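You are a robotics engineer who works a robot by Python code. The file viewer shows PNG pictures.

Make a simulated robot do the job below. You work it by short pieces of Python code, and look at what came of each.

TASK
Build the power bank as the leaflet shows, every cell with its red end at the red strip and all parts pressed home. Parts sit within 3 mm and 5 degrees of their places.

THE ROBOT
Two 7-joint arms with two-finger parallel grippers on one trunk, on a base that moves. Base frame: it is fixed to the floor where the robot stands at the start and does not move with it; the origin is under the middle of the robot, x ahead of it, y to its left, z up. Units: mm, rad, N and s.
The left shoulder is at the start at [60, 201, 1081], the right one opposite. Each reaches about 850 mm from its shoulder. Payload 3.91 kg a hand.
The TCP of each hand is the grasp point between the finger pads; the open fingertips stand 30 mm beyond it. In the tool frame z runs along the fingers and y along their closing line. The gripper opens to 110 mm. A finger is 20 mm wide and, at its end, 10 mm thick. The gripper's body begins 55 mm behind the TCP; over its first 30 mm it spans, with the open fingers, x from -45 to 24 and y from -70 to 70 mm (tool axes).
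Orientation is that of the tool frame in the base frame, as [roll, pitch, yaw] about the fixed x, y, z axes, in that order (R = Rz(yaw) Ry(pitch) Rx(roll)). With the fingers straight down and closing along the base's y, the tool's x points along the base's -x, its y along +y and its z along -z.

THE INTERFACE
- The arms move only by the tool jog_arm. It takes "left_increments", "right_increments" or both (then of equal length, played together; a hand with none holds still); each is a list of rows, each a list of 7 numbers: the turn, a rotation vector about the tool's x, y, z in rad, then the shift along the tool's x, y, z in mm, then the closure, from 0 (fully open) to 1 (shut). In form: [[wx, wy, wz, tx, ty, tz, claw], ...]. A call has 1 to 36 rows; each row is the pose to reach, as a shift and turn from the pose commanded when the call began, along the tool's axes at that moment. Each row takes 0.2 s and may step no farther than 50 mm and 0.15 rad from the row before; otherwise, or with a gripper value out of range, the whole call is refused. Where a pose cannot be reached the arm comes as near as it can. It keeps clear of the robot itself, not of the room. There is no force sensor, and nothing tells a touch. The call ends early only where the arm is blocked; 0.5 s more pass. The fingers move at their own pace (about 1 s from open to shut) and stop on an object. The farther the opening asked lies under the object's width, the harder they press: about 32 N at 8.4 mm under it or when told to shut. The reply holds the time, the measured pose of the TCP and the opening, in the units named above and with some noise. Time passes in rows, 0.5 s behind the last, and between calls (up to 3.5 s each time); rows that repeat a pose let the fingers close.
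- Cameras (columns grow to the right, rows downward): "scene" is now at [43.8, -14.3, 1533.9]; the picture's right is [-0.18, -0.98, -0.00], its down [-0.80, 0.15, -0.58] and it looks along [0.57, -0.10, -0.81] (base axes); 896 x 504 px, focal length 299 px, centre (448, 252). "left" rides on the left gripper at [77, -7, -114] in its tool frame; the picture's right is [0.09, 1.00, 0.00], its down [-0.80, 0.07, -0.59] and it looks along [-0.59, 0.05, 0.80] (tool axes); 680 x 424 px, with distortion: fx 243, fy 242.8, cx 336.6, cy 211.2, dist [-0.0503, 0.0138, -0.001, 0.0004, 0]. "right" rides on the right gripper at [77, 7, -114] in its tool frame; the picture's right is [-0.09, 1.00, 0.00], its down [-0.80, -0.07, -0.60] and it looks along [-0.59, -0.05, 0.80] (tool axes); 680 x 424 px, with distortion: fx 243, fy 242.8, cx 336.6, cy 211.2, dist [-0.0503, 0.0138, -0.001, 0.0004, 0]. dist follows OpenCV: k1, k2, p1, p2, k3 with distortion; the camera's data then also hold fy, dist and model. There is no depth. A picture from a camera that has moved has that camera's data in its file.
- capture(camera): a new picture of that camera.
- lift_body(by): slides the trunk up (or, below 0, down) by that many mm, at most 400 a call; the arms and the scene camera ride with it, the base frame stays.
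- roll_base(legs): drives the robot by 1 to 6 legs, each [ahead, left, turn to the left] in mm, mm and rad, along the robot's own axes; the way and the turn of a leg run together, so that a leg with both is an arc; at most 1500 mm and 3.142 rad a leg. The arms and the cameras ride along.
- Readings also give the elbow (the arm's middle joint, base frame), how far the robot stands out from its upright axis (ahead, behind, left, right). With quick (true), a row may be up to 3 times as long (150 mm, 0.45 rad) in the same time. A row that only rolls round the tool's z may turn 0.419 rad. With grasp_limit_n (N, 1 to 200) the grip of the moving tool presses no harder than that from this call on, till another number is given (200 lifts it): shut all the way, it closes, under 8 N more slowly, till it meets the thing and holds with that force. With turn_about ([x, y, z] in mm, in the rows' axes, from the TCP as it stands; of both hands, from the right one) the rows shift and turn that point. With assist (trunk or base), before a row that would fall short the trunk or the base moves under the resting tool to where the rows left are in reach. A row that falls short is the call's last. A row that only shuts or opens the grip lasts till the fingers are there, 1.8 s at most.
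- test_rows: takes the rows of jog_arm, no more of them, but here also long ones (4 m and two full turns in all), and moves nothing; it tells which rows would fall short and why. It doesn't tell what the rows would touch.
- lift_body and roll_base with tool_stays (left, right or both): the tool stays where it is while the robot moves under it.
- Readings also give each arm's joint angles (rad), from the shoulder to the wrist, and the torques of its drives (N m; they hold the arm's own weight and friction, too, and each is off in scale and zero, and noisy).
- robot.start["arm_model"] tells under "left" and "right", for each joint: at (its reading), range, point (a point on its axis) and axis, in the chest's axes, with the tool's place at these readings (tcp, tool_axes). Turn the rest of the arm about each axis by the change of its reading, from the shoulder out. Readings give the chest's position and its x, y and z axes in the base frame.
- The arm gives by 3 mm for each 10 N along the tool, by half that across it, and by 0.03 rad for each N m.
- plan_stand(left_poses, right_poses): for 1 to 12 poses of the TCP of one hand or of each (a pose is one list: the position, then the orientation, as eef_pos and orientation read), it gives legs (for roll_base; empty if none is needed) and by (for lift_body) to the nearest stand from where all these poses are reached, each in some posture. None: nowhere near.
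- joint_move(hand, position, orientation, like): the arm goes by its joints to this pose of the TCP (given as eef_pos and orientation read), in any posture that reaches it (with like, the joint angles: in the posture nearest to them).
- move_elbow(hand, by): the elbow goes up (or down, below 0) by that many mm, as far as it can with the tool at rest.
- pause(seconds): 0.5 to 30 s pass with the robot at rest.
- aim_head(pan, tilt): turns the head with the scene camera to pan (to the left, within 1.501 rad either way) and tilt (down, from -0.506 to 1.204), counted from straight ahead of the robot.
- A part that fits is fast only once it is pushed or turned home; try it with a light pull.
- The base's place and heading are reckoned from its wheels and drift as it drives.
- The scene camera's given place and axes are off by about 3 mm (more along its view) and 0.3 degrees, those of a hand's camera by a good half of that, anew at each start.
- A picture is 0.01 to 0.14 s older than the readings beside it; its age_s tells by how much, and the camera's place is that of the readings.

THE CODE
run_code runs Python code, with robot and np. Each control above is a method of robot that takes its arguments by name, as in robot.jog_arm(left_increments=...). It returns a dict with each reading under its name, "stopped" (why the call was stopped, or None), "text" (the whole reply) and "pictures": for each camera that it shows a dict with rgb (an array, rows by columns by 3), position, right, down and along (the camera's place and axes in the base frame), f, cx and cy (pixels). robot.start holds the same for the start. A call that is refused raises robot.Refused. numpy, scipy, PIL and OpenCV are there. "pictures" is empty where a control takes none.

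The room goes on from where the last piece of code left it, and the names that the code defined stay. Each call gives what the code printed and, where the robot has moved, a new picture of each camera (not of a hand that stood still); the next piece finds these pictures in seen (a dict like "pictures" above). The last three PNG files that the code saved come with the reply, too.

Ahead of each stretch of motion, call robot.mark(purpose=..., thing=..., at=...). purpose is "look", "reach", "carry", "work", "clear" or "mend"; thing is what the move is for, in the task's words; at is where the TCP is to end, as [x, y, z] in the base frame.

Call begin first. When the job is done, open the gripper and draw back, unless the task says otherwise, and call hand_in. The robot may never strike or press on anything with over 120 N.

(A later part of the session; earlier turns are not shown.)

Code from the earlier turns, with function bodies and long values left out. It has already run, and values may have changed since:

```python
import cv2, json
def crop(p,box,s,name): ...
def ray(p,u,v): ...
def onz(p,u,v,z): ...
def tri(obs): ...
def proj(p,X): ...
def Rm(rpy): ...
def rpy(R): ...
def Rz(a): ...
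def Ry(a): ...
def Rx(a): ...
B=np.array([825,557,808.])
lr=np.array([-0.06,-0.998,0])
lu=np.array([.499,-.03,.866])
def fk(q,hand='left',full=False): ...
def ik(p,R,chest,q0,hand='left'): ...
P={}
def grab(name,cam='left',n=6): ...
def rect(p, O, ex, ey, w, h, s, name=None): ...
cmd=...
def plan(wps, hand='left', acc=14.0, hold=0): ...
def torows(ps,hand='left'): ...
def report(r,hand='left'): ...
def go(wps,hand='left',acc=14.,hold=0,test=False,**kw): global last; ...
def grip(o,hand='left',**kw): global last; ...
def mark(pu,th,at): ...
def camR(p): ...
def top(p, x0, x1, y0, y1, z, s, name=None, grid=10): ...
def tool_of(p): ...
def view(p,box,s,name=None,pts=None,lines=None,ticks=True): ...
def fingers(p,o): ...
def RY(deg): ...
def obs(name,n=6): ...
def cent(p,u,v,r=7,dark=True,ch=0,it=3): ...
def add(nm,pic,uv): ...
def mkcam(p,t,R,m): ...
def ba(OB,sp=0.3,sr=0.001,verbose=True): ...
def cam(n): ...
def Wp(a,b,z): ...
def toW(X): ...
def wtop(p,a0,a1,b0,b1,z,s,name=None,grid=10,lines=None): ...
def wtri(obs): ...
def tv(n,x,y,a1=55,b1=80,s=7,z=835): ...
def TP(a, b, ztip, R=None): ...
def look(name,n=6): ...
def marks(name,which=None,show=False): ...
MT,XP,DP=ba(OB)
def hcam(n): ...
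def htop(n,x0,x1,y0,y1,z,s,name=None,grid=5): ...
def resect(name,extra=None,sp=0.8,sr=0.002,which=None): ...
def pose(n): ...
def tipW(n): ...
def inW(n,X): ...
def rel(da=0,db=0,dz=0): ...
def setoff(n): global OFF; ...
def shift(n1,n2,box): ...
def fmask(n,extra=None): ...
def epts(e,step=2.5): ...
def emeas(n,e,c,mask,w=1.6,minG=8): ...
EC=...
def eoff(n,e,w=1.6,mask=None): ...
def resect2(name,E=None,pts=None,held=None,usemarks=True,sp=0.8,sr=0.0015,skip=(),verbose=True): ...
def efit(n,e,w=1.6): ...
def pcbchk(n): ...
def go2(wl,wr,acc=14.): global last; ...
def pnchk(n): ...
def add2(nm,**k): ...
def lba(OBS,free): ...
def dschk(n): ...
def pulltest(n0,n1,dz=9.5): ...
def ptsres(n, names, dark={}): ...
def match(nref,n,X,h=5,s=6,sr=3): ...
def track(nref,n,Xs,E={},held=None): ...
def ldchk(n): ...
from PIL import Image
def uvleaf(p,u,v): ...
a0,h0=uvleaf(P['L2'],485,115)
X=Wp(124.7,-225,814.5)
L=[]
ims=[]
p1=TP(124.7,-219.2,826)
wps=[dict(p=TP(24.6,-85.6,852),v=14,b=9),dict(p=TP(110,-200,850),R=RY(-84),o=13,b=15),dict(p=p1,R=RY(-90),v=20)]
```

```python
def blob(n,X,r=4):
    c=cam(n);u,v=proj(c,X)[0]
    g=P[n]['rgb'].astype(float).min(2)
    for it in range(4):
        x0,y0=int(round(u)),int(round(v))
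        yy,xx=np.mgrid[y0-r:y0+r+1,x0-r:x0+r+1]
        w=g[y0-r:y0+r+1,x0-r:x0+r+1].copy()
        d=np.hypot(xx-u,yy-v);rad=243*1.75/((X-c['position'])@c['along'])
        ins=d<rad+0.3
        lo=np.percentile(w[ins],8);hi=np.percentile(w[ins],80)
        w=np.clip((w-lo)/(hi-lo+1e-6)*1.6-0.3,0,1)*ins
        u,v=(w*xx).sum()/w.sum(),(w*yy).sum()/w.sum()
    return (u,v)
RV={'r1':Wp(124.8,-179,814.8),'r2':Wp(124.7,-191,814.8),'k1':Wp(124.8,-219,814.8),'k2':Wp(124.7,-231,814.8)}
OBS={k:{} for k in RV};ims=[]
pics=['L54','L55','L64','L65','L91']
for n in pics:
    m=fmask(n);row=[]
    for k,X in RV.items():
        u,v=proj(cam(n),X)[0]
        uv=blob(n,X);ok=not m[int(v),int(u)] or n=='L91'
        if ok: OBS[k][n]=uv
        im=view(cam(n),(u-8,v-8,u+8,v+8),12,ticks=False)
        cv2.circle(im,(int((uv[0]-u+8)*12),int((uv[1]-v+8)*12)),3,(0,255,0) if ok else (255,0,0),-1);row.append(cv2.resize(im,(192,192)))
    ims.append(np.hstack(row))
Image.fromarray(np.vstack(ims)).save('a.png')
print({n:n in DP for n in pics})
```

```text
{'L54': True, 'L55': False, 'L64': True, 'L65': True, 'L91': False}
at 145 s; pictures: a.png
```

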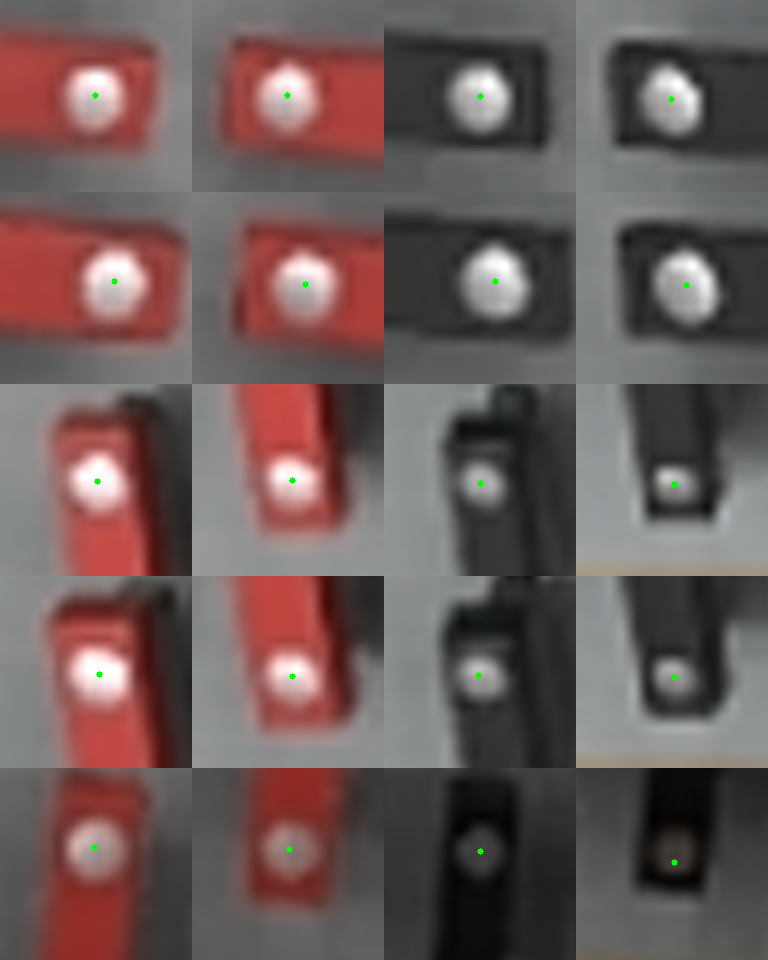

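```python
OBS['k2']['L91']=(339.0,182.4)
c=cam('L91')
cand={'sh1':Wp(162.3,-162.8,812.5),'sh2':Wp(236.1,-162.8,812.5),'sc1':onz(c,479,194.5,804.5),'sc2':onz(c,107,166,804.5),
 'n1':onz(c,340,19,807),'n2':onz(c,368,21,807),'n3':onz(c,254,90.5,807),'n4':onz(c,264,149.5,807),'n5':onz(c,294,9,807),'e1':onz(c,427,164,812)}
ims=[]
for n in pics:
    row=[]
    for k,X in cand.items():
        u,v=np.round(proj(cam(n),X)[0])
        im=view(cam(n),(u-8,v-8,u+8,v+8),11,ticks=False)
        cv2.putText(im,'%s %d,%d'%(k,u,v),(2,12),0,.45,(255,255,0),1)
        cv2.drawMarker(im,(88,88),(255,0,255),cv2.MARKER_CROSS,8,1)
        row.append(im)
    ims.append(np.hstack(row))
Image.fromarray(np.vstack(ims)).save('a.png')
out=lba(OBS,['L55','L91'])
print(tipW('L91'))
```

```text
rms 0.2765051544503852
L54 [ 0.61 -0.31  0.59] [0.02 0.04 0.12]
L55 [ 0.33 -0.81 -0.13] [-0.03 -0.03  0.11]
L64 [-0.27  0.69 -0.23] [-0.01 -0.06 -0.15]
L65 [-0.13 -0.54  0.2 ] [ 0.37 -0.5   0.94]
L91 [ 0.05 -0.71  0.52] [-0.06 -0.   -0.06]
r1 [ 124.83 -179.05  814.73]
r2 [ 124.84 -191.06  814.74]
k1 [ 124.82 -218.97  815.13]
k2 [ 124.88 -230.99  815.11]
[ 124.1  -219.86  825.44]
at 145 s; pictures: a.png
```

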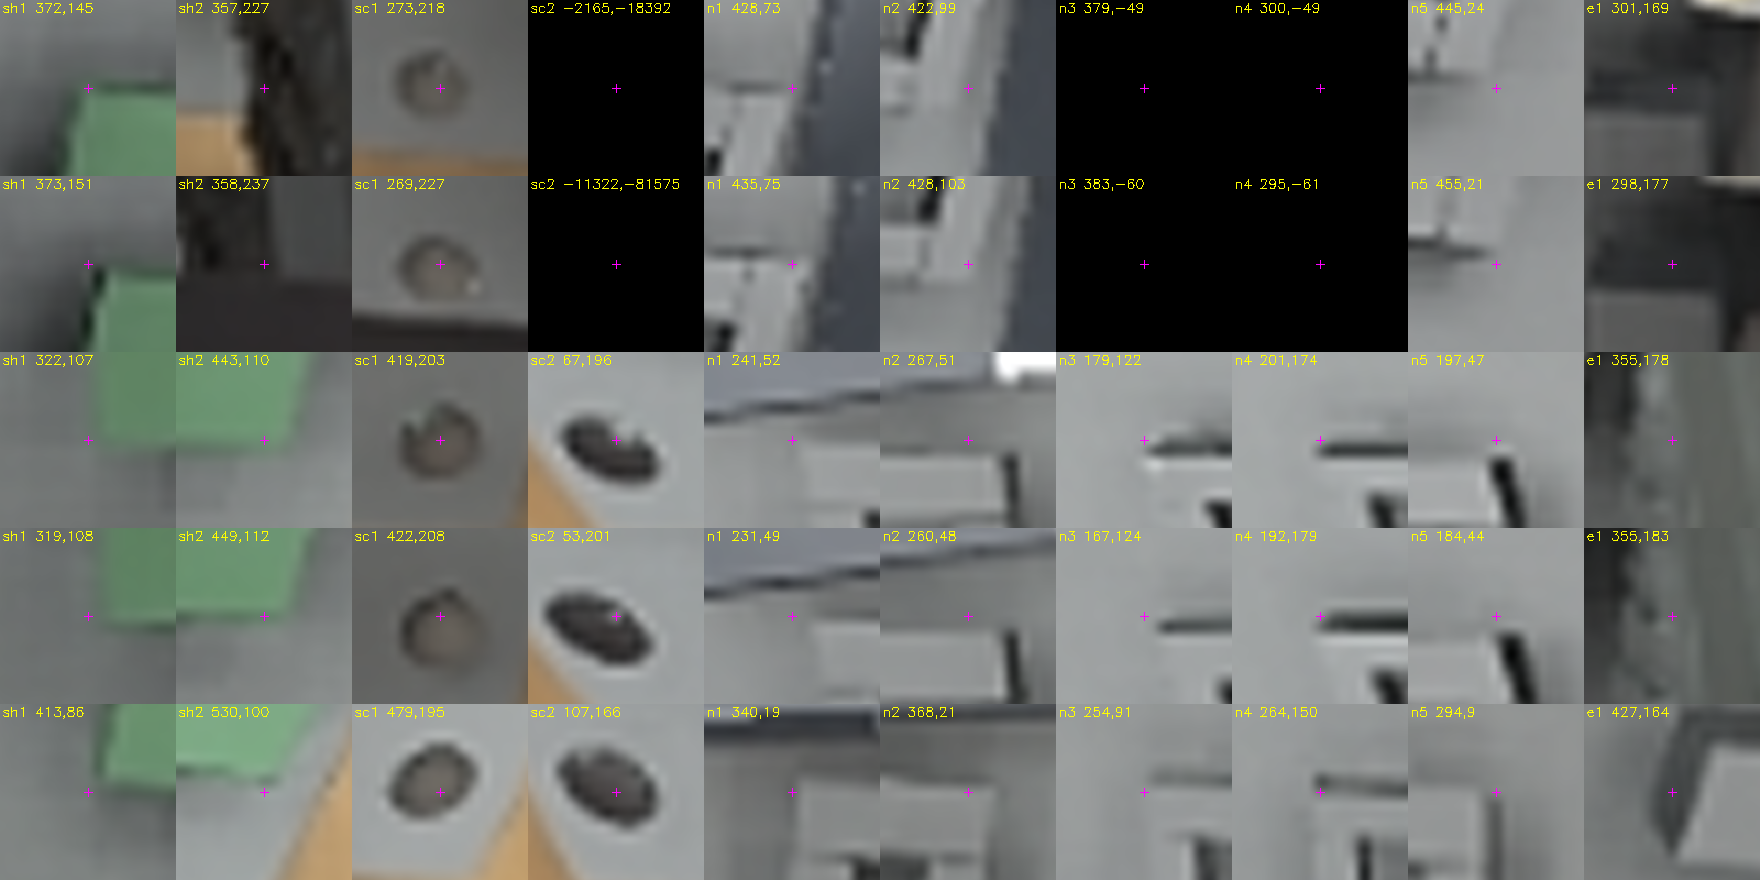

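```python
RV=out;setoff('L91')
go([dict(p=TP(124.55,-219.2,812.7),v=8,o=10)],hold=1)
look('L92')
pts=[(RV[k],blob('L92',RV[k])) for k in ('r1','r2','k1')]
TX=[cand[k] for k in ('sh1','sh2','sc1','sc2','n1','n2','n3','n4','n5')]
c=cam('L91');TX=[onz(c,*uv,z) for uv,z in [((415,84.5),812.5),((531.5,98),812.5),((478,194),804.5),((106.5,165.5),804.5),((341,44),807),((365,46),807),((256,110),807),((280,112),807),((266,170),807),((279,152),807),((235,42),807),((292,46),807)]]+[RV['r1'],RV['r2']]
track('L91','L92',TX);setoff('L92')
a=view(cam('L92'),(300,140,390,210),10,pts=[RV['k1'],RV['k2']])
b=wtop('L55',115,135,-240,-210,814.7,30,grid=2)
Image.fromarray(a).save('a.png');Image.fromarray(b).save('b.png')
```

```text
OFF [-1.43 -0.32  1.24]
t 145.5 stop None tcp [ 604.8 -395.1  841.4] err [-2.41  1.83 -0.06] rot err(mrad) [ 3.03  0.41 -0.45] open 9.9
  q [-0.778, 1.286, 0.038, 1.271, -0.368, 0.874, -0.553] tau [-3.89, -15.34, 1.18, -3.54, -0.05, -0.11, -0.03]
L92 cam-derived tcp [ 605.88 -396.41  842.64] vs cmd [-1.33  0.52  1.18] [3.26 1.96 1.08]
   tip (a,b,z) [ 124.54 -218.26  812.64]
   resect2 {} pts 14 [-0.24 -0.58  0.35] [ 0.43 -1.15 -0.72] med px 0.06 tip [ 124.37 -218.83  813.  ]
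   OFF [-1.59  0.06  1.54]
at 145 s; pictures: scene, left, a.png, b.png
```

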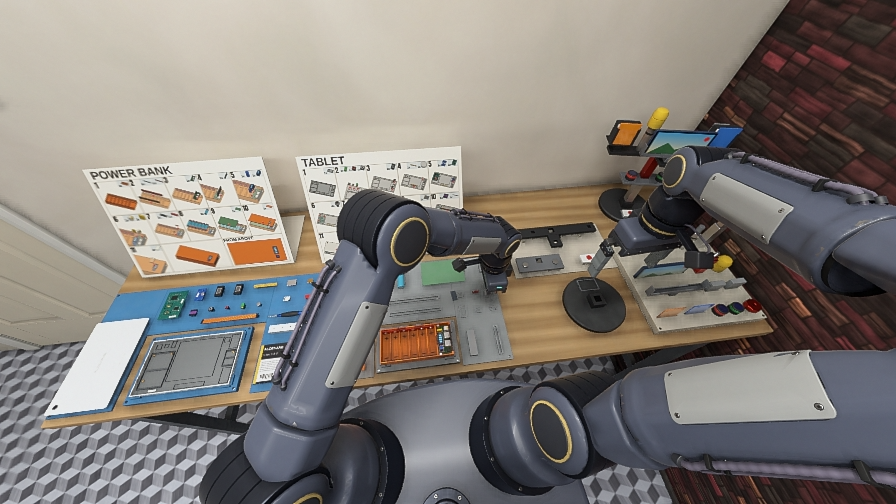

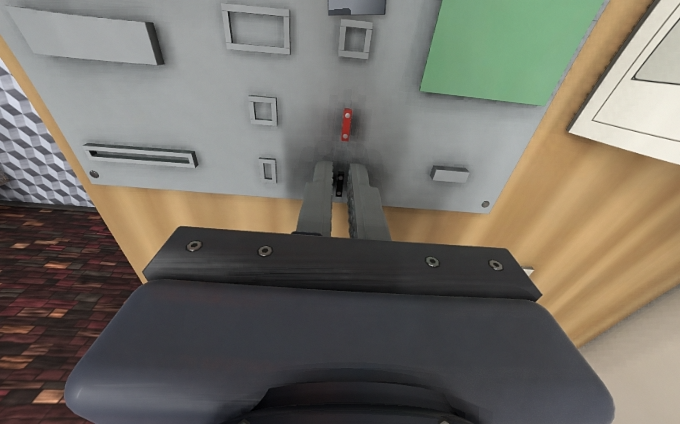

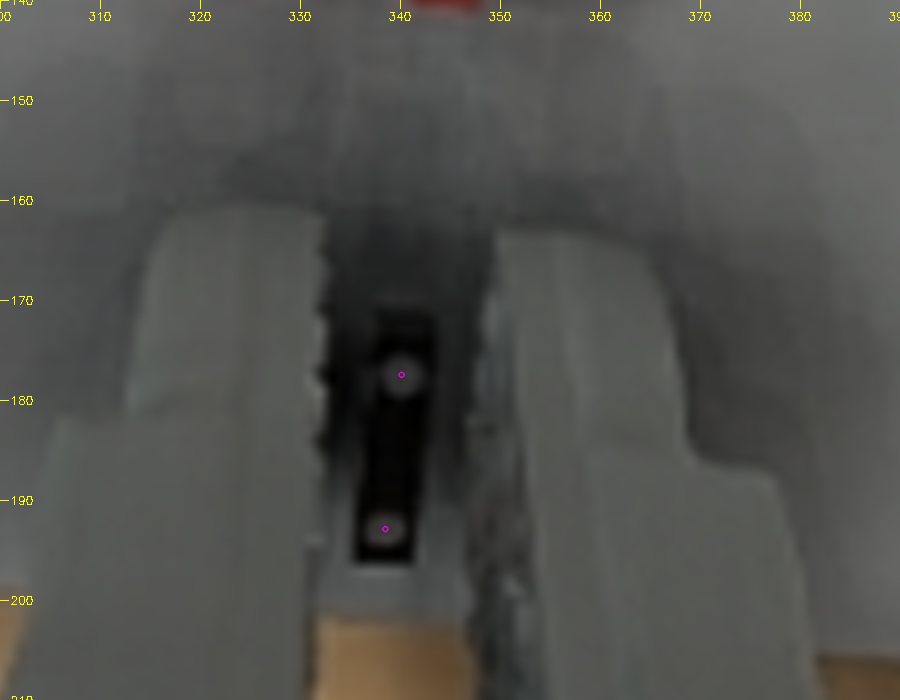

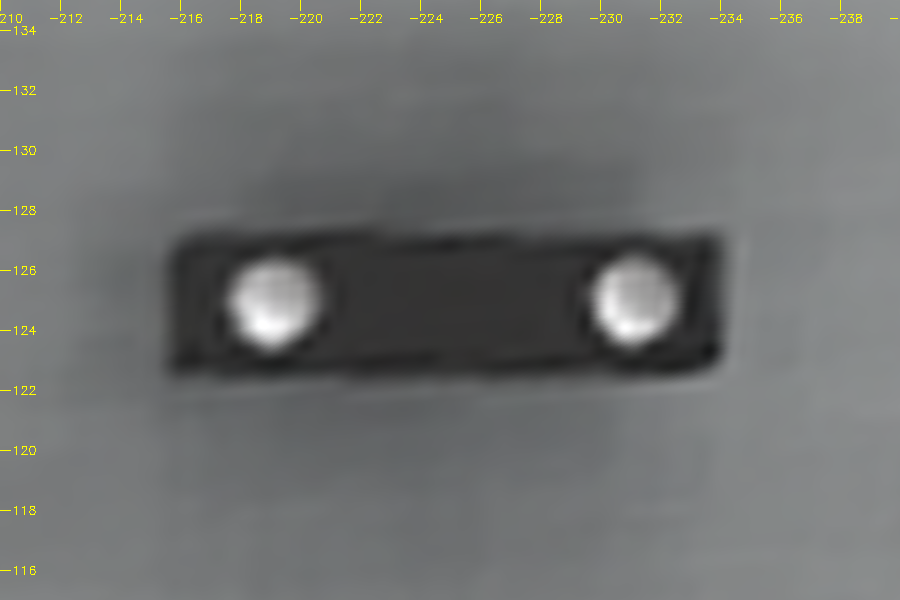

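```python
go([dict(p=rel(0.1,0,-0.6),v=2)])
grip(1.0,grasp_limit_n=14)
look('L93');track('L92','L93',TX);setoff('L93')
a=view(cam('L92'),(310,150,370,210),12,pts=[RV['k1'],RV['k2']])
b=view(cam('L93'),(310,150,370,210),12,pts=[RV['k1'],RV['k2']])
Image.fromarray(np.clip(np.hstack([a,b]).astype(float)*1.8,0,255).astype(np.uint8)).save('a.png')
```

```text
t 145.9 stop None tcp [ 604.7 -395.6  840.9] err [-2.61  1.33  0.04] rot err(mrad) [ 3.15  2.41 -0.45] open 9.9
  q [-0.778, 1.288, 0.038, 1.271, -0.368, 0.873, -0.553] tau [-3.69, -15.57, 1.37, -3.57, -0.08, -0.1, -0.07]
t 147.1 stop None tcp [ 604.9 -395.9  841.3] err [-2.41  1.03  0.44] rot err(mrad) [ 6.2   3.23 -0.44] open 3.5
  q [-0.778, 1.29, 0.038, 1.265, -0.368, 0.881, -0.555] tau [-3.58, -16.02, 1.69, -4.24, 0.06, 0.08, -0.11]
L93 cam-derived tcp [ 606.5  -396.7   841.43] vs cmd [-0.8   0.23  0.57] [ 5.96  4.93 -2.  ]
   tip (a,b,z) [ 125.09 -218.45  811.43]
   resect2 {} pts 14 [-0.72 -0.26  1.  ] [ 0.21 -1.02  2.51] med px 0.07 tip [ 124.42 -218.74  812.43]
   OFF [-1.64  0.15  1.57]
at 147 s; pictures: scene, left, a.png
```

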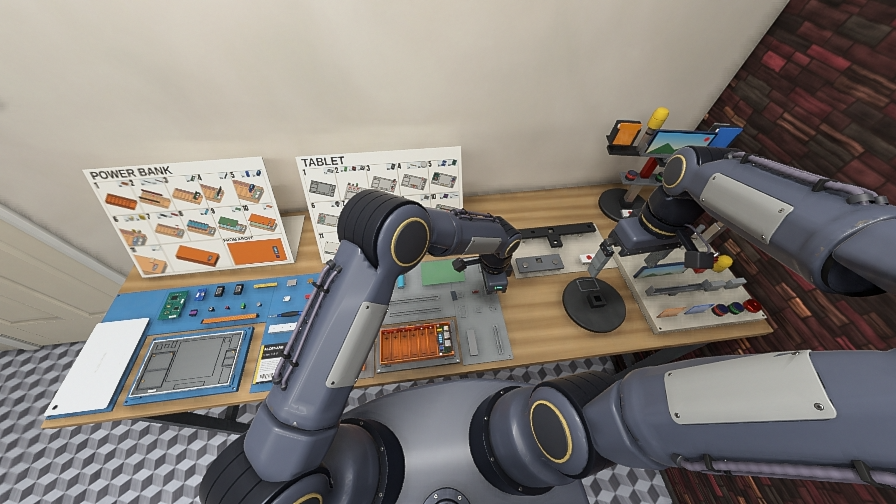

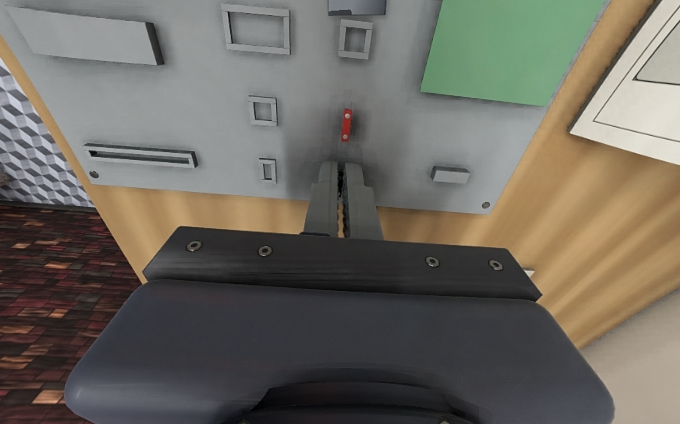

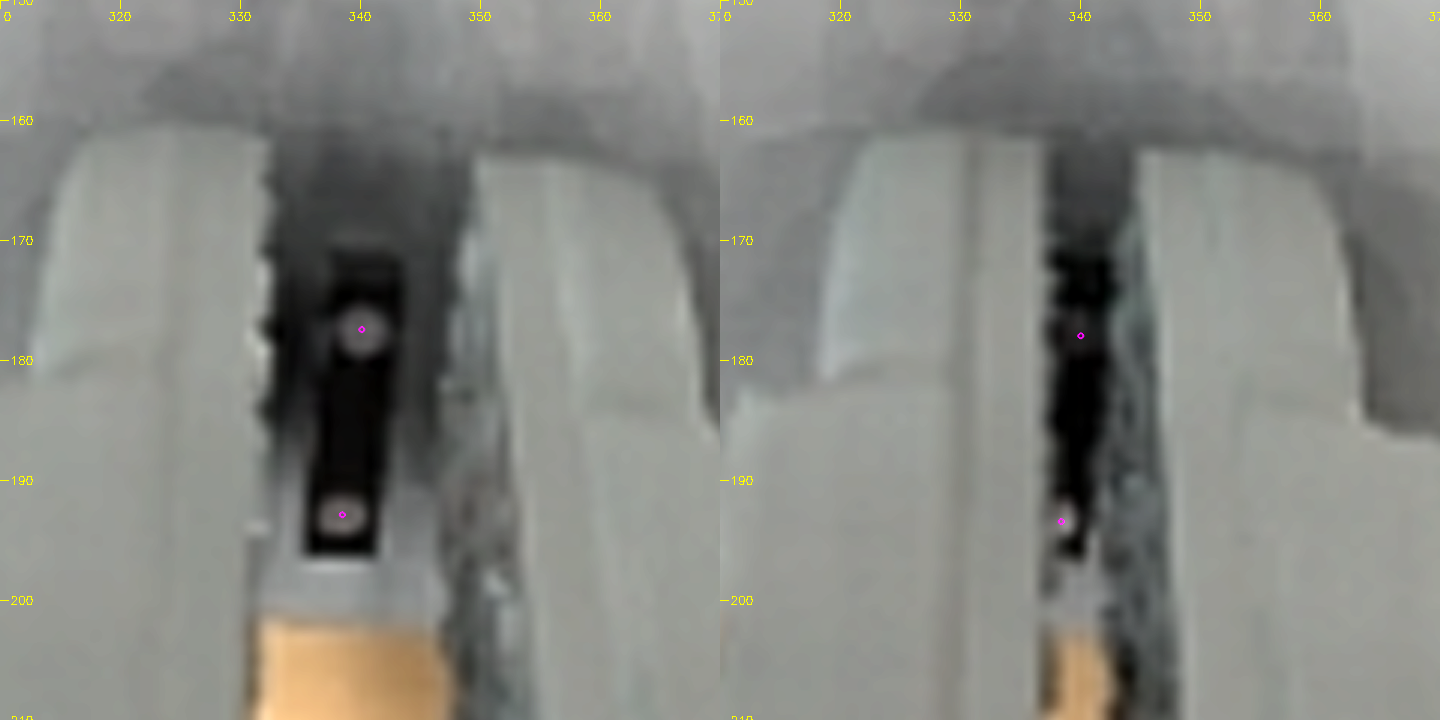

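```python
print({k:EC[k] for k in EC})
LKbox=[[(x,y,z) for x in(-16,4) for y in(-3,3) for z in(27,32)]]
p0=cmd['left'][0].copy()
OFF=np.array([-1.0,0.4,2.0])
p1=TP(-35.3,-60.0,839.5)
mark('carry','black link',TP(-35.3,-60.0,835))
wps=[dict(p=p0+[0,0,40],v=16,b=22),dict(p=TP(-30,-62,853),b=8),dict(p=p1,v=8)]
go(wps,test=True)
go(wps,hold=1)
look('L94');resect2('L94',held=LKbox);setoff('L94')
view(cam('L94'),(295,135,395,215),10,'a.png');
```

```text
{'farO': ['a', 39.6, 834.6, -101, 64, (-1, -0.3, 0.3)], 'farI': ['a', 37.65, 834.6, -98, 62, (1, 0.3, -0.3)], 'nearO': ['a', -40.05, 834.6, -101, 64, (1, 0.3, -0.3)], 'nearI': ['a', -38.12, 834.6, -98, 62, (-1, -0.3, 0.3)], 'leftO': ['b', 66.45, 834.6, -37, 37, (-1, -0.3, 0.3)], 'leftI': ['b', 64.62, 834.6, -35, 35, (1, 0.3, -0.3)], 'partL': ['b', -65, 829.8, -35, 35, (-1, -0.3, 0.3)], 'partR': ['b', -67.6, 829.8, -35, 35, (1, 0.3, -0.3)], 'postFO': ['b', -103.1, 834.6, 34.3, 38.5, (1, 0.3, -0.3)], 'postNO': ['b', -103.1, 834.6, -38.5, -34.3, (1, 0.3, -0.3)], 'postFI': ['b', -100, 834.6, 34, 36.5, (-1, -0.3, 0.3)], 'postNI': ['b', -100, 834.6, -36.7, -34.2, (-1, -0.3, 0.3)], 'postFa': ['a', 32.63, 834.6, -102.2, -100.8, (1, 0.3, -0.3)], 'postNa': ['a', -33.3, 834.6, -102.2, -100.8, (-1, -0.3, 0.3)]}
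12 rows: every row is in reach
t 149.8 stop None tcp [ 455.7 -227.7  870.8] err [-0.95  1.55  3.3 ] rot err(mrad) [ 4.09  1.35 -0.45] open 3.5
  q [-0.894, 0.833, -0.084, 2.194, -0.44, 0.417, -0.367] tau [-2.51, -9.34, 0.4, -1.67, -0.05, -0.04, -0.05]
L94 cam-derived tcp [ 455.64 -228.82  869.92] vs cmd [-1.01  0.42  2.42] [4.86 2.74 0.37]
   tip (a,b,z) [-35.4  -59.84 839.92]
   resect2 {'farO': 55, 'farI': 54, 'nearO': 31, 'nearI': 31, 'partL': 16, 'partR': 16, 'postFO': 3, 'postFI': 3, 'postFa': 3} pts 7 [-0.03  0.36  1.14] [-0.12 -0.37 -1.03] med px 0.21 tip [-35.44 -59.48 841.06]
   OFF [-1.11  0.93  3.56]
at 150 s; pictures: scene, left, a.png
```

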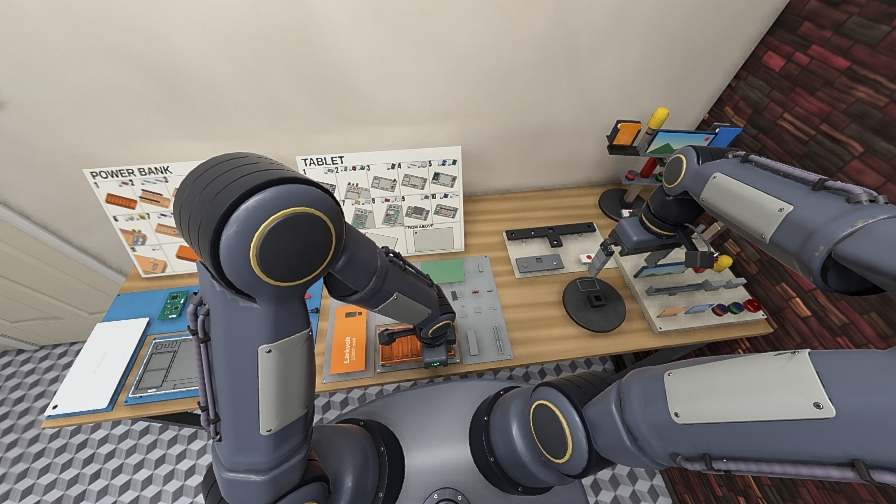

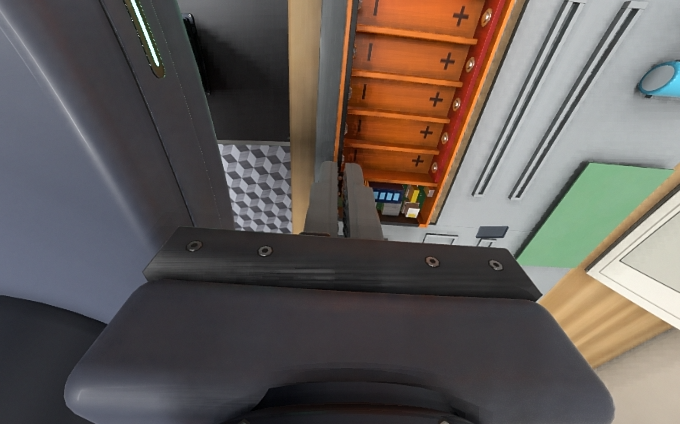

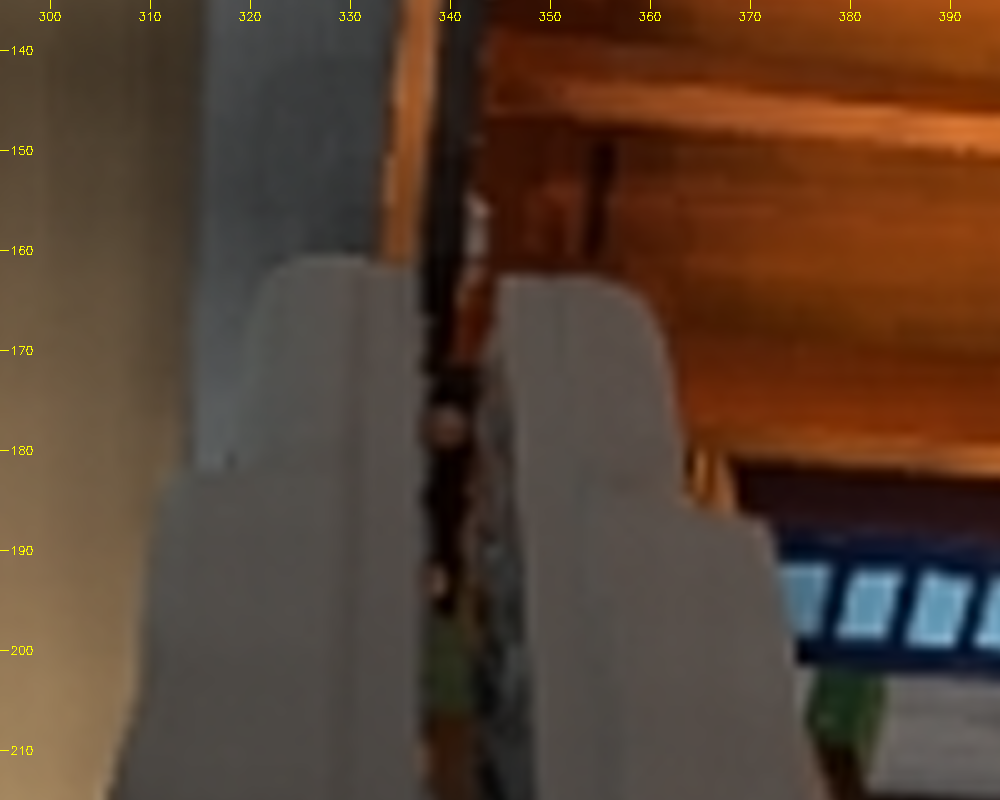

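```python
go([dict(p=rel(0.2,-0.3,-5.1),v=3)],hold=1)
look('L95');resect2('L95',held=LKbox);setoff('L95')
print(inW('L95',[(2.7,0.3,27.8),(-15.3,0.3,27.8)]))
view(cam('L95'),(295,135,395,215),10,'a.png');
```

```text
t 150.5 stop None tcp [ 455.6 -227.1  864.5] err [-1.23  2.46  2.1 ] rot err(mrad) [ 4.09  1.35 -0.45] open 3.5
  q [-0.895, 0.85, -0.089, 2.19, -0.443, 0.401, -0.363] tau [-2.41, -9.32, 0.48, -1.34, -0.06, -0.06, -0.02]
L95 cam-derived tcp [ 455.   -228.22  865.42] vs cmd [-1.83  1.34  3.02] [ 2.3   3.07 -0.91]
   tip (a,b,z) [-36.08 -59.35 835.42]
   resect2 {'farO': 55, 'farI': 53, 'nearO': 31, 'nearI': 31, 'partL': 15, 'partR': 16, 'postFI': 3, 'postFa': 3} pts 7 [ 0.49 -0.84  1.19] [-0.77 -0.59 -1.35] med px 0.22 tip [-35.52 -60.18 836.6 ]
   OFF [-1.41  0.55  4.2 ]
[[-35.21 -57.48 838.81]
 [-35.25 -75.48 838.78]]
at 151 s; pictures: scene, left, a.png
```

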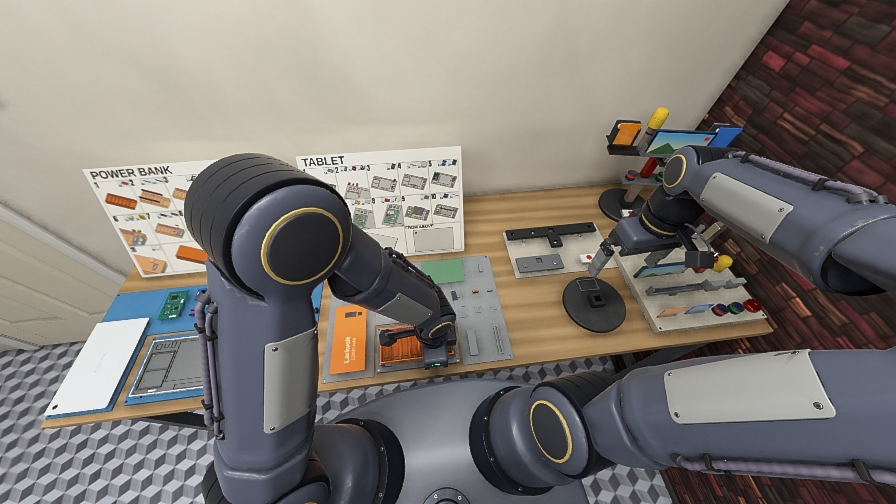

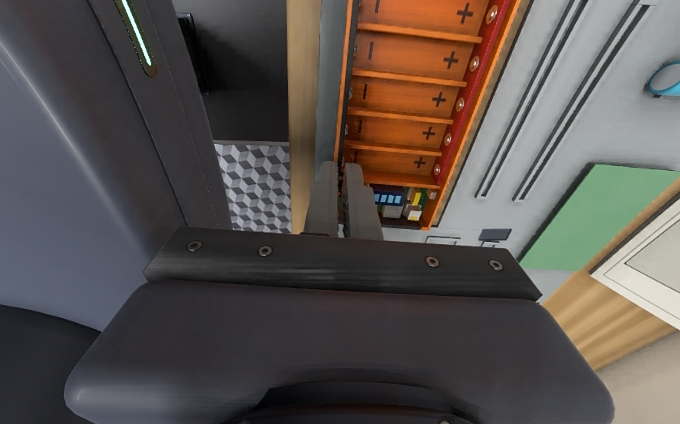

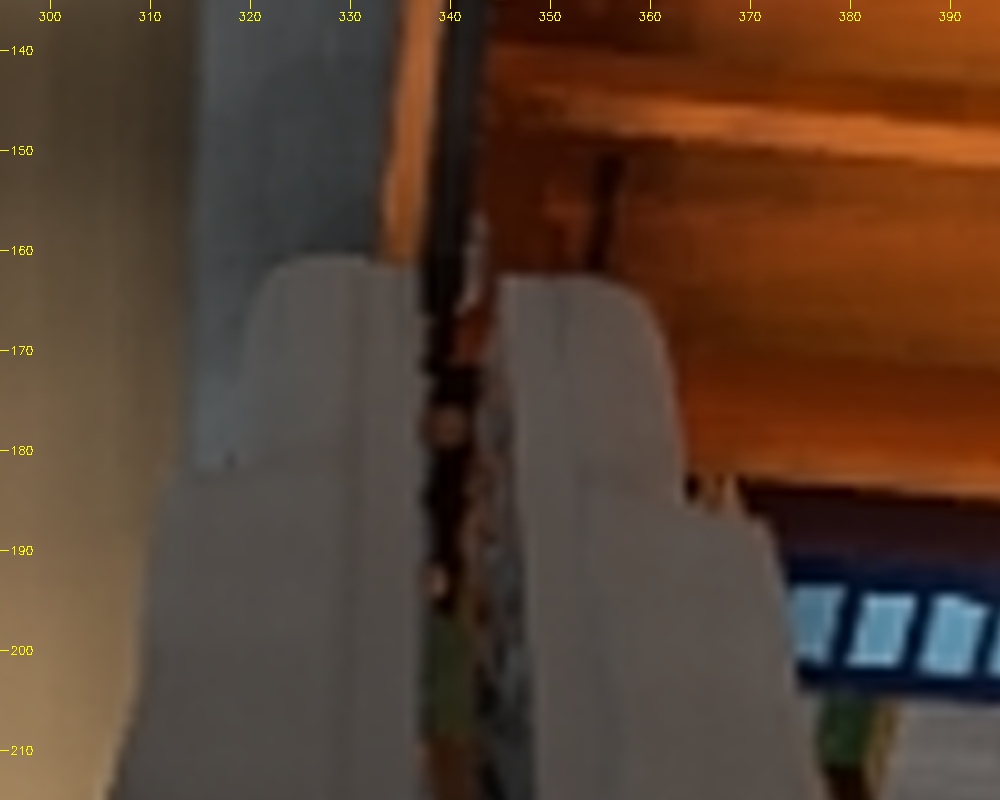

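```python
go([dict(p=rel(0.1,0,-1.4),v=2)],hold=1)
look('L96');resect2('L96',held=LKbox);setoff('L96')
print(inW('L96',[(2.7,0.3,27.8),(-15.3,0.3,27.8)]))
view(cam('L96'),(295,135,395,215),10,'a.png');
```

```text
t 151.0 stop None tcp [ 453.9 -228.6  863.6] err [-3.03  0.96  2.6 ] rot err(mrad) [ 4.09  1.35 -0.45] open 3.5
  q [-0.897, 0.853, -0.089, 2.19, -0.443, 0.398, -0.361] tau [-2.63, -7.67, 0.54, -1.6, 0.0, -0.26, -0.01]
L96 cam-derived tcp [ 455.32 -229.63  865.02] vs cmd [-1.6  -0.06  4.02] [4.82 2.43 1.03]
   tip (a,b,z) [-35.66 -60.66 835.02]
   resect2 {'farO': 54, 'farI': 53, 'nearO': 31, 'nearI': 30, 'partL': 14, 'partR': 16, 'postFO': 3, 'postFI': 3, 'postFa': 3} pts 7 [0.16 0.2  0.34] [-0.1  -0.26 -1.64] med px 0.2 tip [-35.5  -60.45 835.36]
   OFF [-1.51  0.28  4.36]
[[-35.19 -57.76 837.58]
 [-35.2  -75.76 837.49]]
at 151 s; pictures: scene, a.png
```

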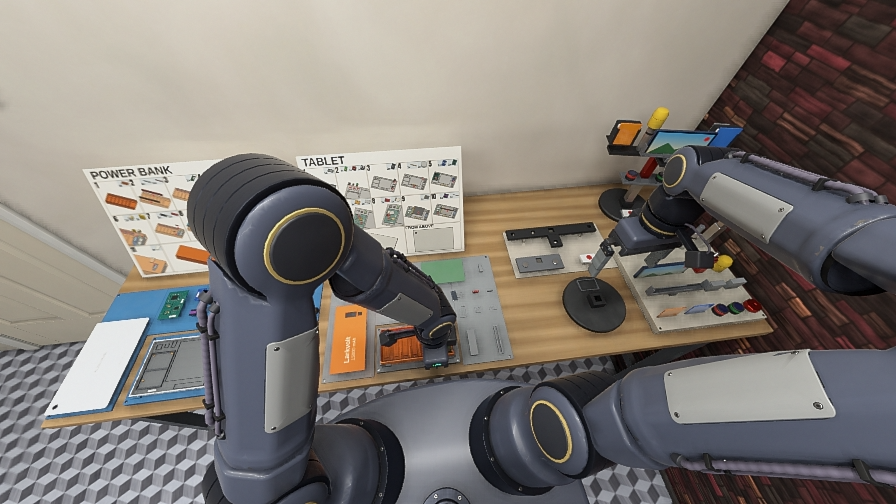

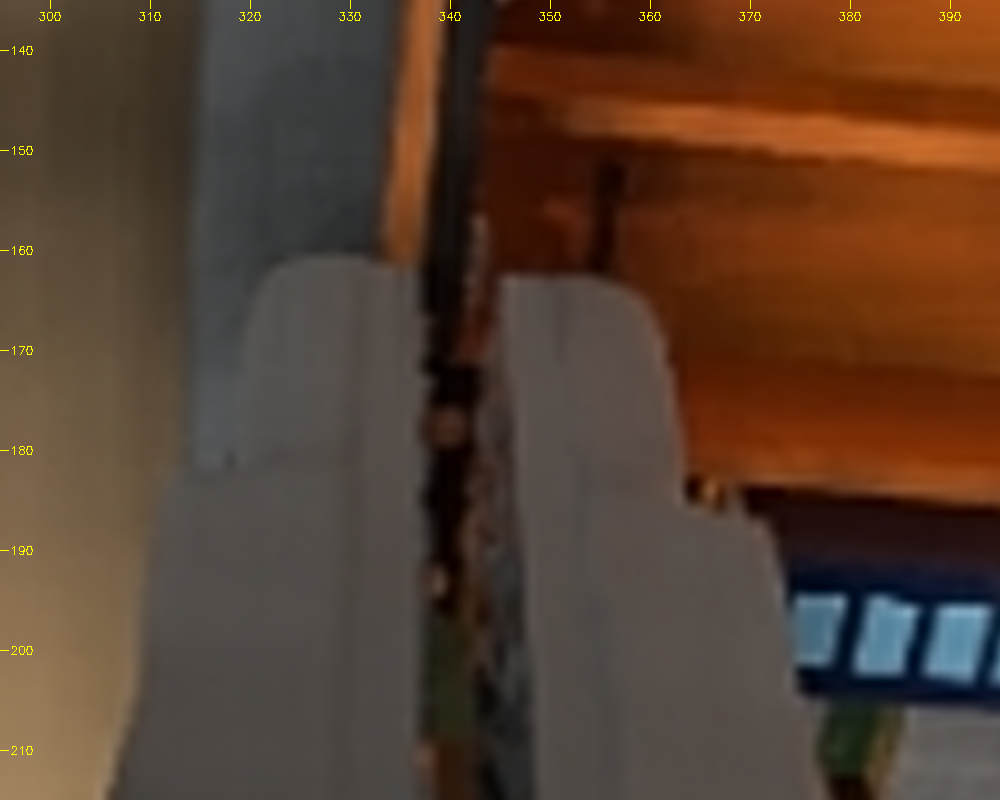

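```python
print(proj(hcam('L96'),[(10,0.3,30),(10,-1.9,30),(10,2.5,30),(2.7,-1.9,30.8),(2.7,2.5,30.8),(-0.26,0.3,27.6),(-12.26,0.3,27.6)]))
a=view(cam('L96'),(325,145,355,205),16)
b=view(cam('L96'),(325,145,355,205),16,lines=[[Wp(-38.12,-30,834.6),Wp(-38.12,-80,834.6)],[Wp(-40.05,-30,834.6),Wp(-40.05,-80,834.6)],[Wp(*x) for x in inW('L96',[(2.7,-1.9,30.8),(2.7,2.5,30.8),(-15.3,2.5,27.8),(-15.3,-1.9,27.8),(2.7,-1.9,30.8)])]])
c_=view(cam('L92'),(325,145,355,205),16)
Image.fromarray(np.clip(np.hstack([a,b,c_]).astype(float)*1.6,0,255).astype(np.uint8)).save('a.png')
```

```text
[[341.39 161.91]
 [337.97 161.62]
 [344.8  162.19]
 [336.96 171.24]
 [343.58 171.78]
 [339.87 177.79]
 [338.18 193.17]]
at 151 s; pictures: a.png
```

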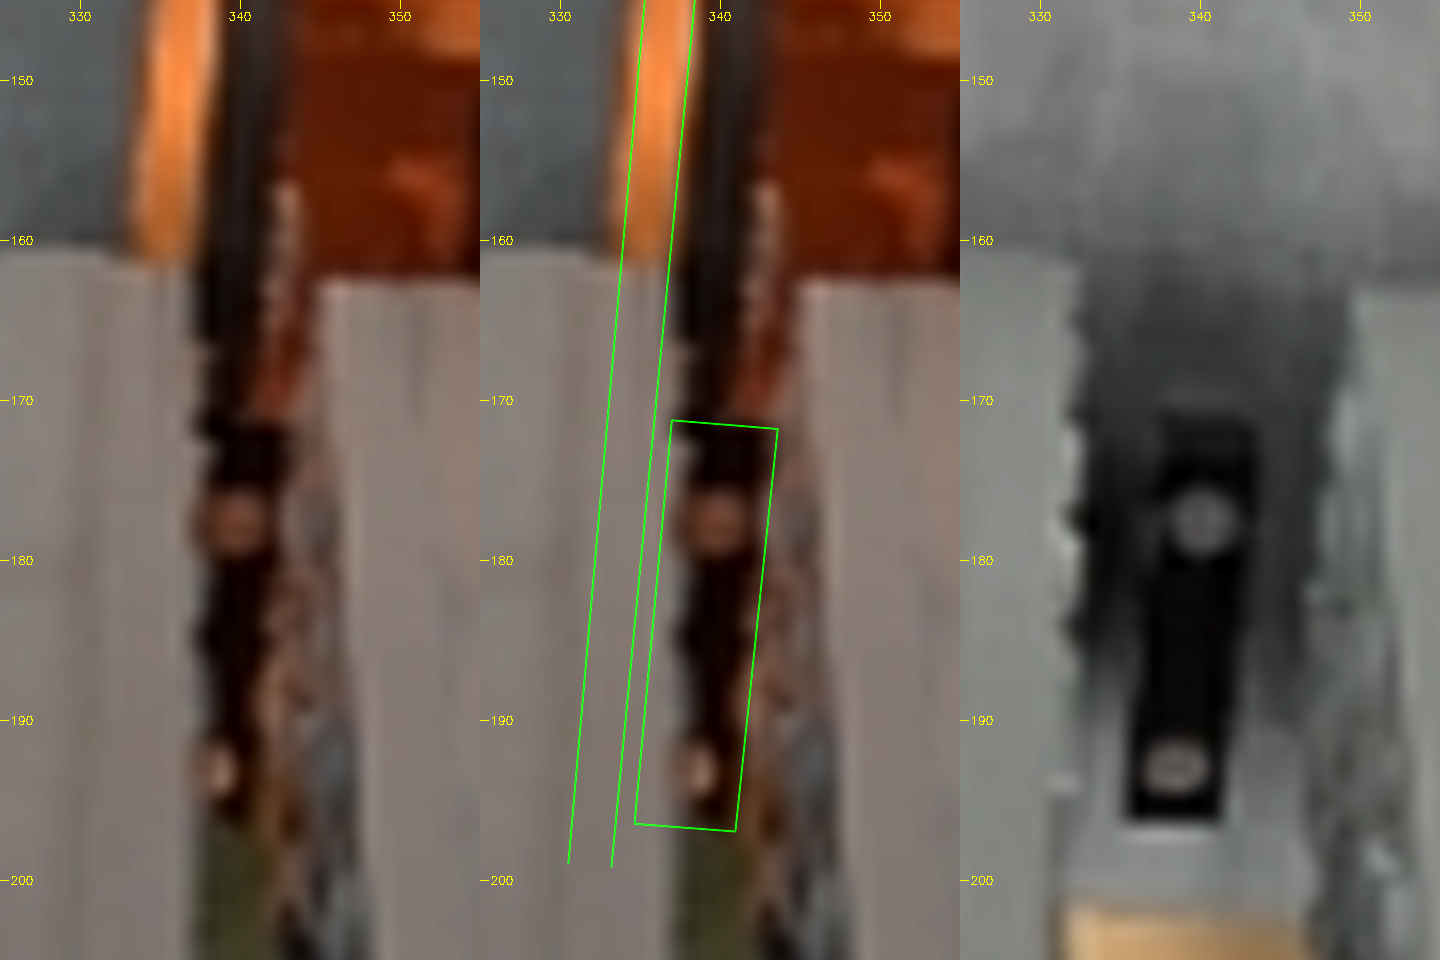

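```python
mark('clear','black link',rel(0.3,0,0.7))
go([dict(p=rel(0.3,0,0.7),v=2)])
grip(8)
look('L97');resect2('L97',held=LKbox);setoff('L97')
lk=lambda a,b,z:[Wp(a-2.2,b+9,z),Wp(a+2.2,b+9,z),Wp(a+2.2,b-9,z),Wp(a-2.2,b-9,z),Wp(a-2.2,b+9,z)]
a=view(cam('L97'),(320,145,360,205),16)
b=view(cam('L97'),(320,145,360,205),16,lines=[lk(-35.1,-66.3,833.6)])
Image.fromarray(np.clip(np.hstack([a,b]).astype(float)*1.6,0,255).astype(np.uint8)).save('a.png')
```

```text
t 151.7 stop None tcp [ 455.8 -229.5  865. ] err [-1.43  0.08  3.3 ] rot err(mrad) [ 2.15  2.47 -0.45] open 3.5
  q [-0.895, 0.855, -0.087, 2.187, -0.443, 0.401, -0.363] tau [-2.19, -8.99, 0.39, -1.37, -0.06, -0.25, -0.04]
t 152.4 stop None tcp [ 455.9 -229.5  865. ] err [-1.33  0.08  3.3 ] rot err(mrad) [ 2.27  4.47 -0.45] open 7.1
  q [-0.894, 0.853, -0.087, 2.187, -0.443, 0.401, -0.365] tau [-2.3, -8.59, 0.46, -1.18, 0.01, 0.13, -0.07]
L97 cam-derived tcp [ 457.34 -232.19  864.47] vs cmd [ 0.12 -2.61  2.77] [1.64 2.9  2.  ]
   tip (a,b,z) [-33.5  -63.19 834.47]
   resect2 {'farO': 50, 'farI': 53, 'nearO': 30, 'nearI': 30, 'partL': 15, 'partR': 15, 'postFI': 3, 'postFa': 3} pts 7 [-0.69  2.16  0.96] [ 0.01 -0.56 -2.45] med px 0.21 tip [-34.3  -61.08 835.43]
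   OFF [-0.65 -0.4   3.73]
at 152 s; pictures: scene, left, a.png
```

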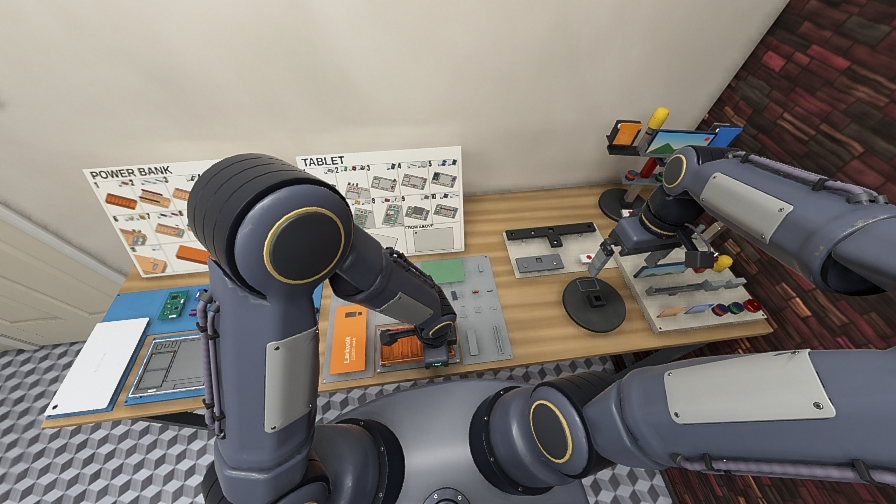

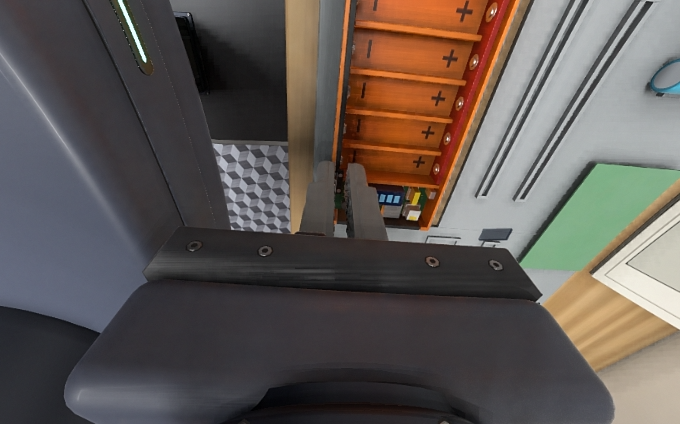

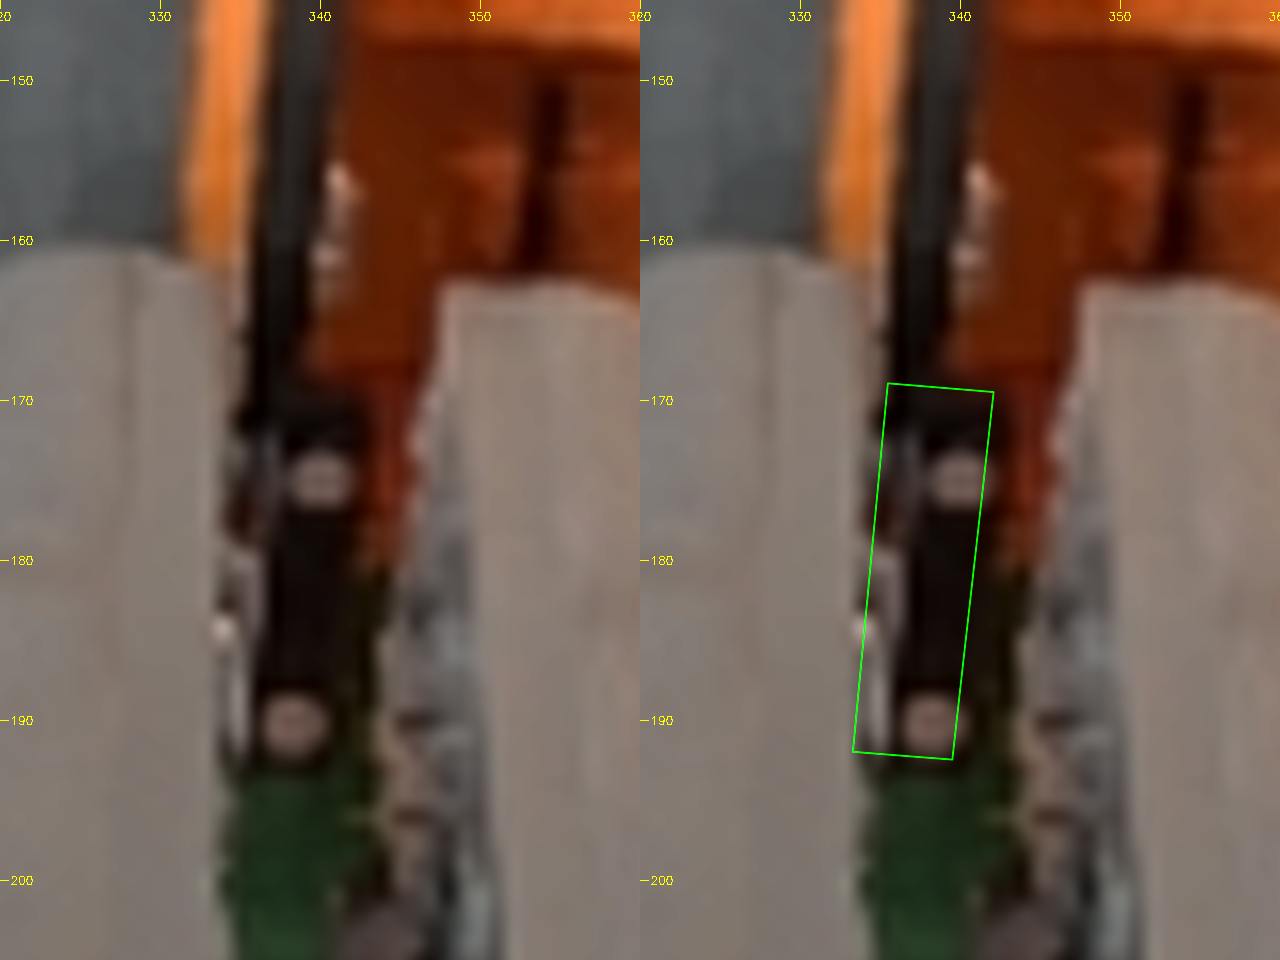

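```python
for z in (833.4,833.9,834.4): print(z,toW(onz(cam('L97'),340.0,174.9,z)),toW(onz(cam('L97'),338.2,190.3,z)))
ims=[wtop(n,-42,-26,-82,-54,830.8,22,grid=2) for n in ('L83','L89')]
im2=[wtop(n,26,42,-82,-54,830.8,22,grid=2) for n in ('L88','L97')]
Image.fromarray(np.vstack([np.hstack(im2),np.hstack(ims)])).save('a.png')
```

```text
833.4 [-33.87 -61.55 833.4 ] [-33.96 -73.74 833.4 ]
833.9 [-33.89 -61.28 833.9 ] [-33.98 -73.44 833.9 ]
834.4 [-33.92 -61.02 834.4 ] [-34.01 -73.13 834.4 ]
at 152 s; pictures: a.png
```

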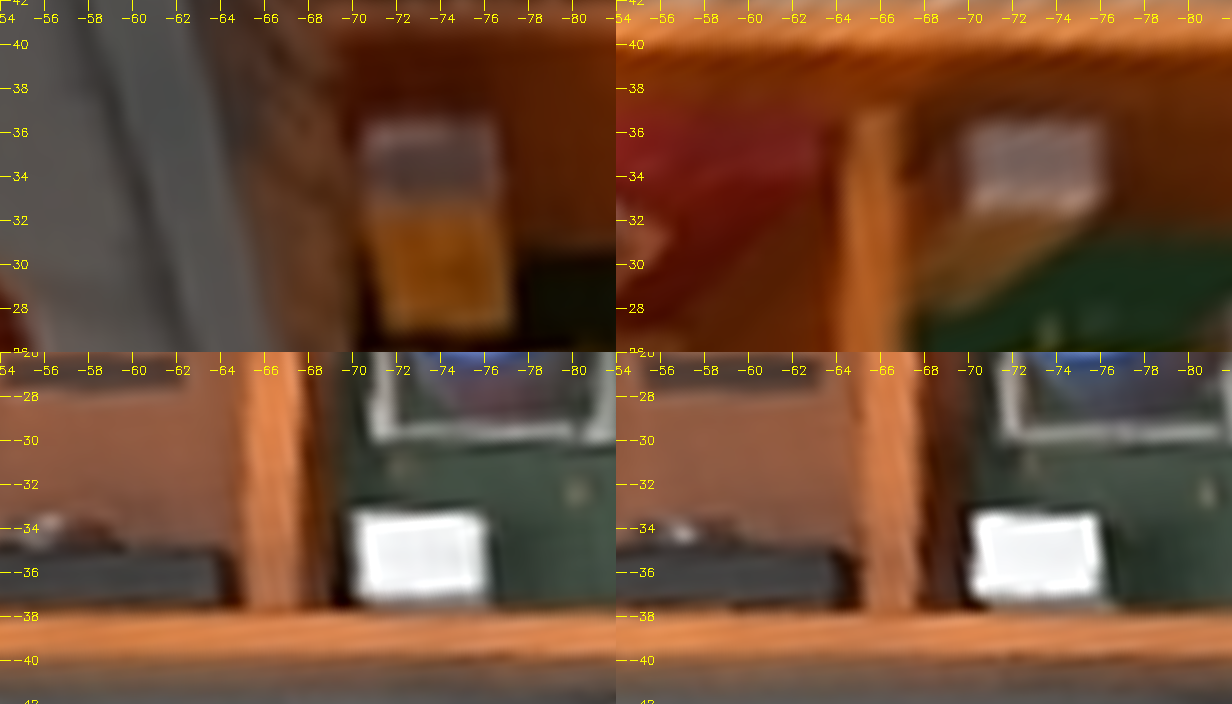

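```python
OFF=np.array([-1.2,0.3,3.0])
mark('work','black link',TP(-26.4,-60.3,833.8))
go([dict(p=TP(-34.0,-60.8,838),v=4,b=1.5),dict(p=TP(-26.4,-60.3,837.5),o=0,v=5)],hold=1,grasp_limit_n=20)
look('L98');resect2('L98');setoff('L98')
a=view(cam('L98'),(300,140,380,205),12,lines=[lk(-33.93,-67.35,833.8)])
Image.fromarray(np.clip(a.astype(float)*1.4,0,255).astype(np.uint8)).save('a.png')
```

```text
t 153.6 stop None tcp [ 464.4 -228.7  867.4] err [-1.31  1.27  2.9 ] rot err(mrad) [ 4.78 -3.88  0.54] open 0.0
  q [-0.88, 0.853, -0.087, 2.168, -0.447, 0.419, -0.379] tau [-2.7, -9.48, 0.36, -1.53, -0.02, -0.05, -0.05]
L98 cam-derived tcp [ 463.78 -230.52  866.33] vs cmd [-1.93 -0.54  1.83] [ 4.92 -2.06  0.35]
   tip (a,b,z) [-27.03 -61.04 836.33]
   resect2 {'farO': 50, 'farI': 53, 'nearO': 35, 'nearI': 30, 'partL': 13, 'partR': 13, 'postFO': 2, 'postFI': 3, 'postFa': 3} pts 8 [1.14 0.01 0.34] [-0.1  -0.7  -0.87] med px 0.18 tip [-25.87 -60.96 836.67]
   OFF [-0.71 -0.39  2.17]
at 154 s; pictures: scene, left, a.png
```

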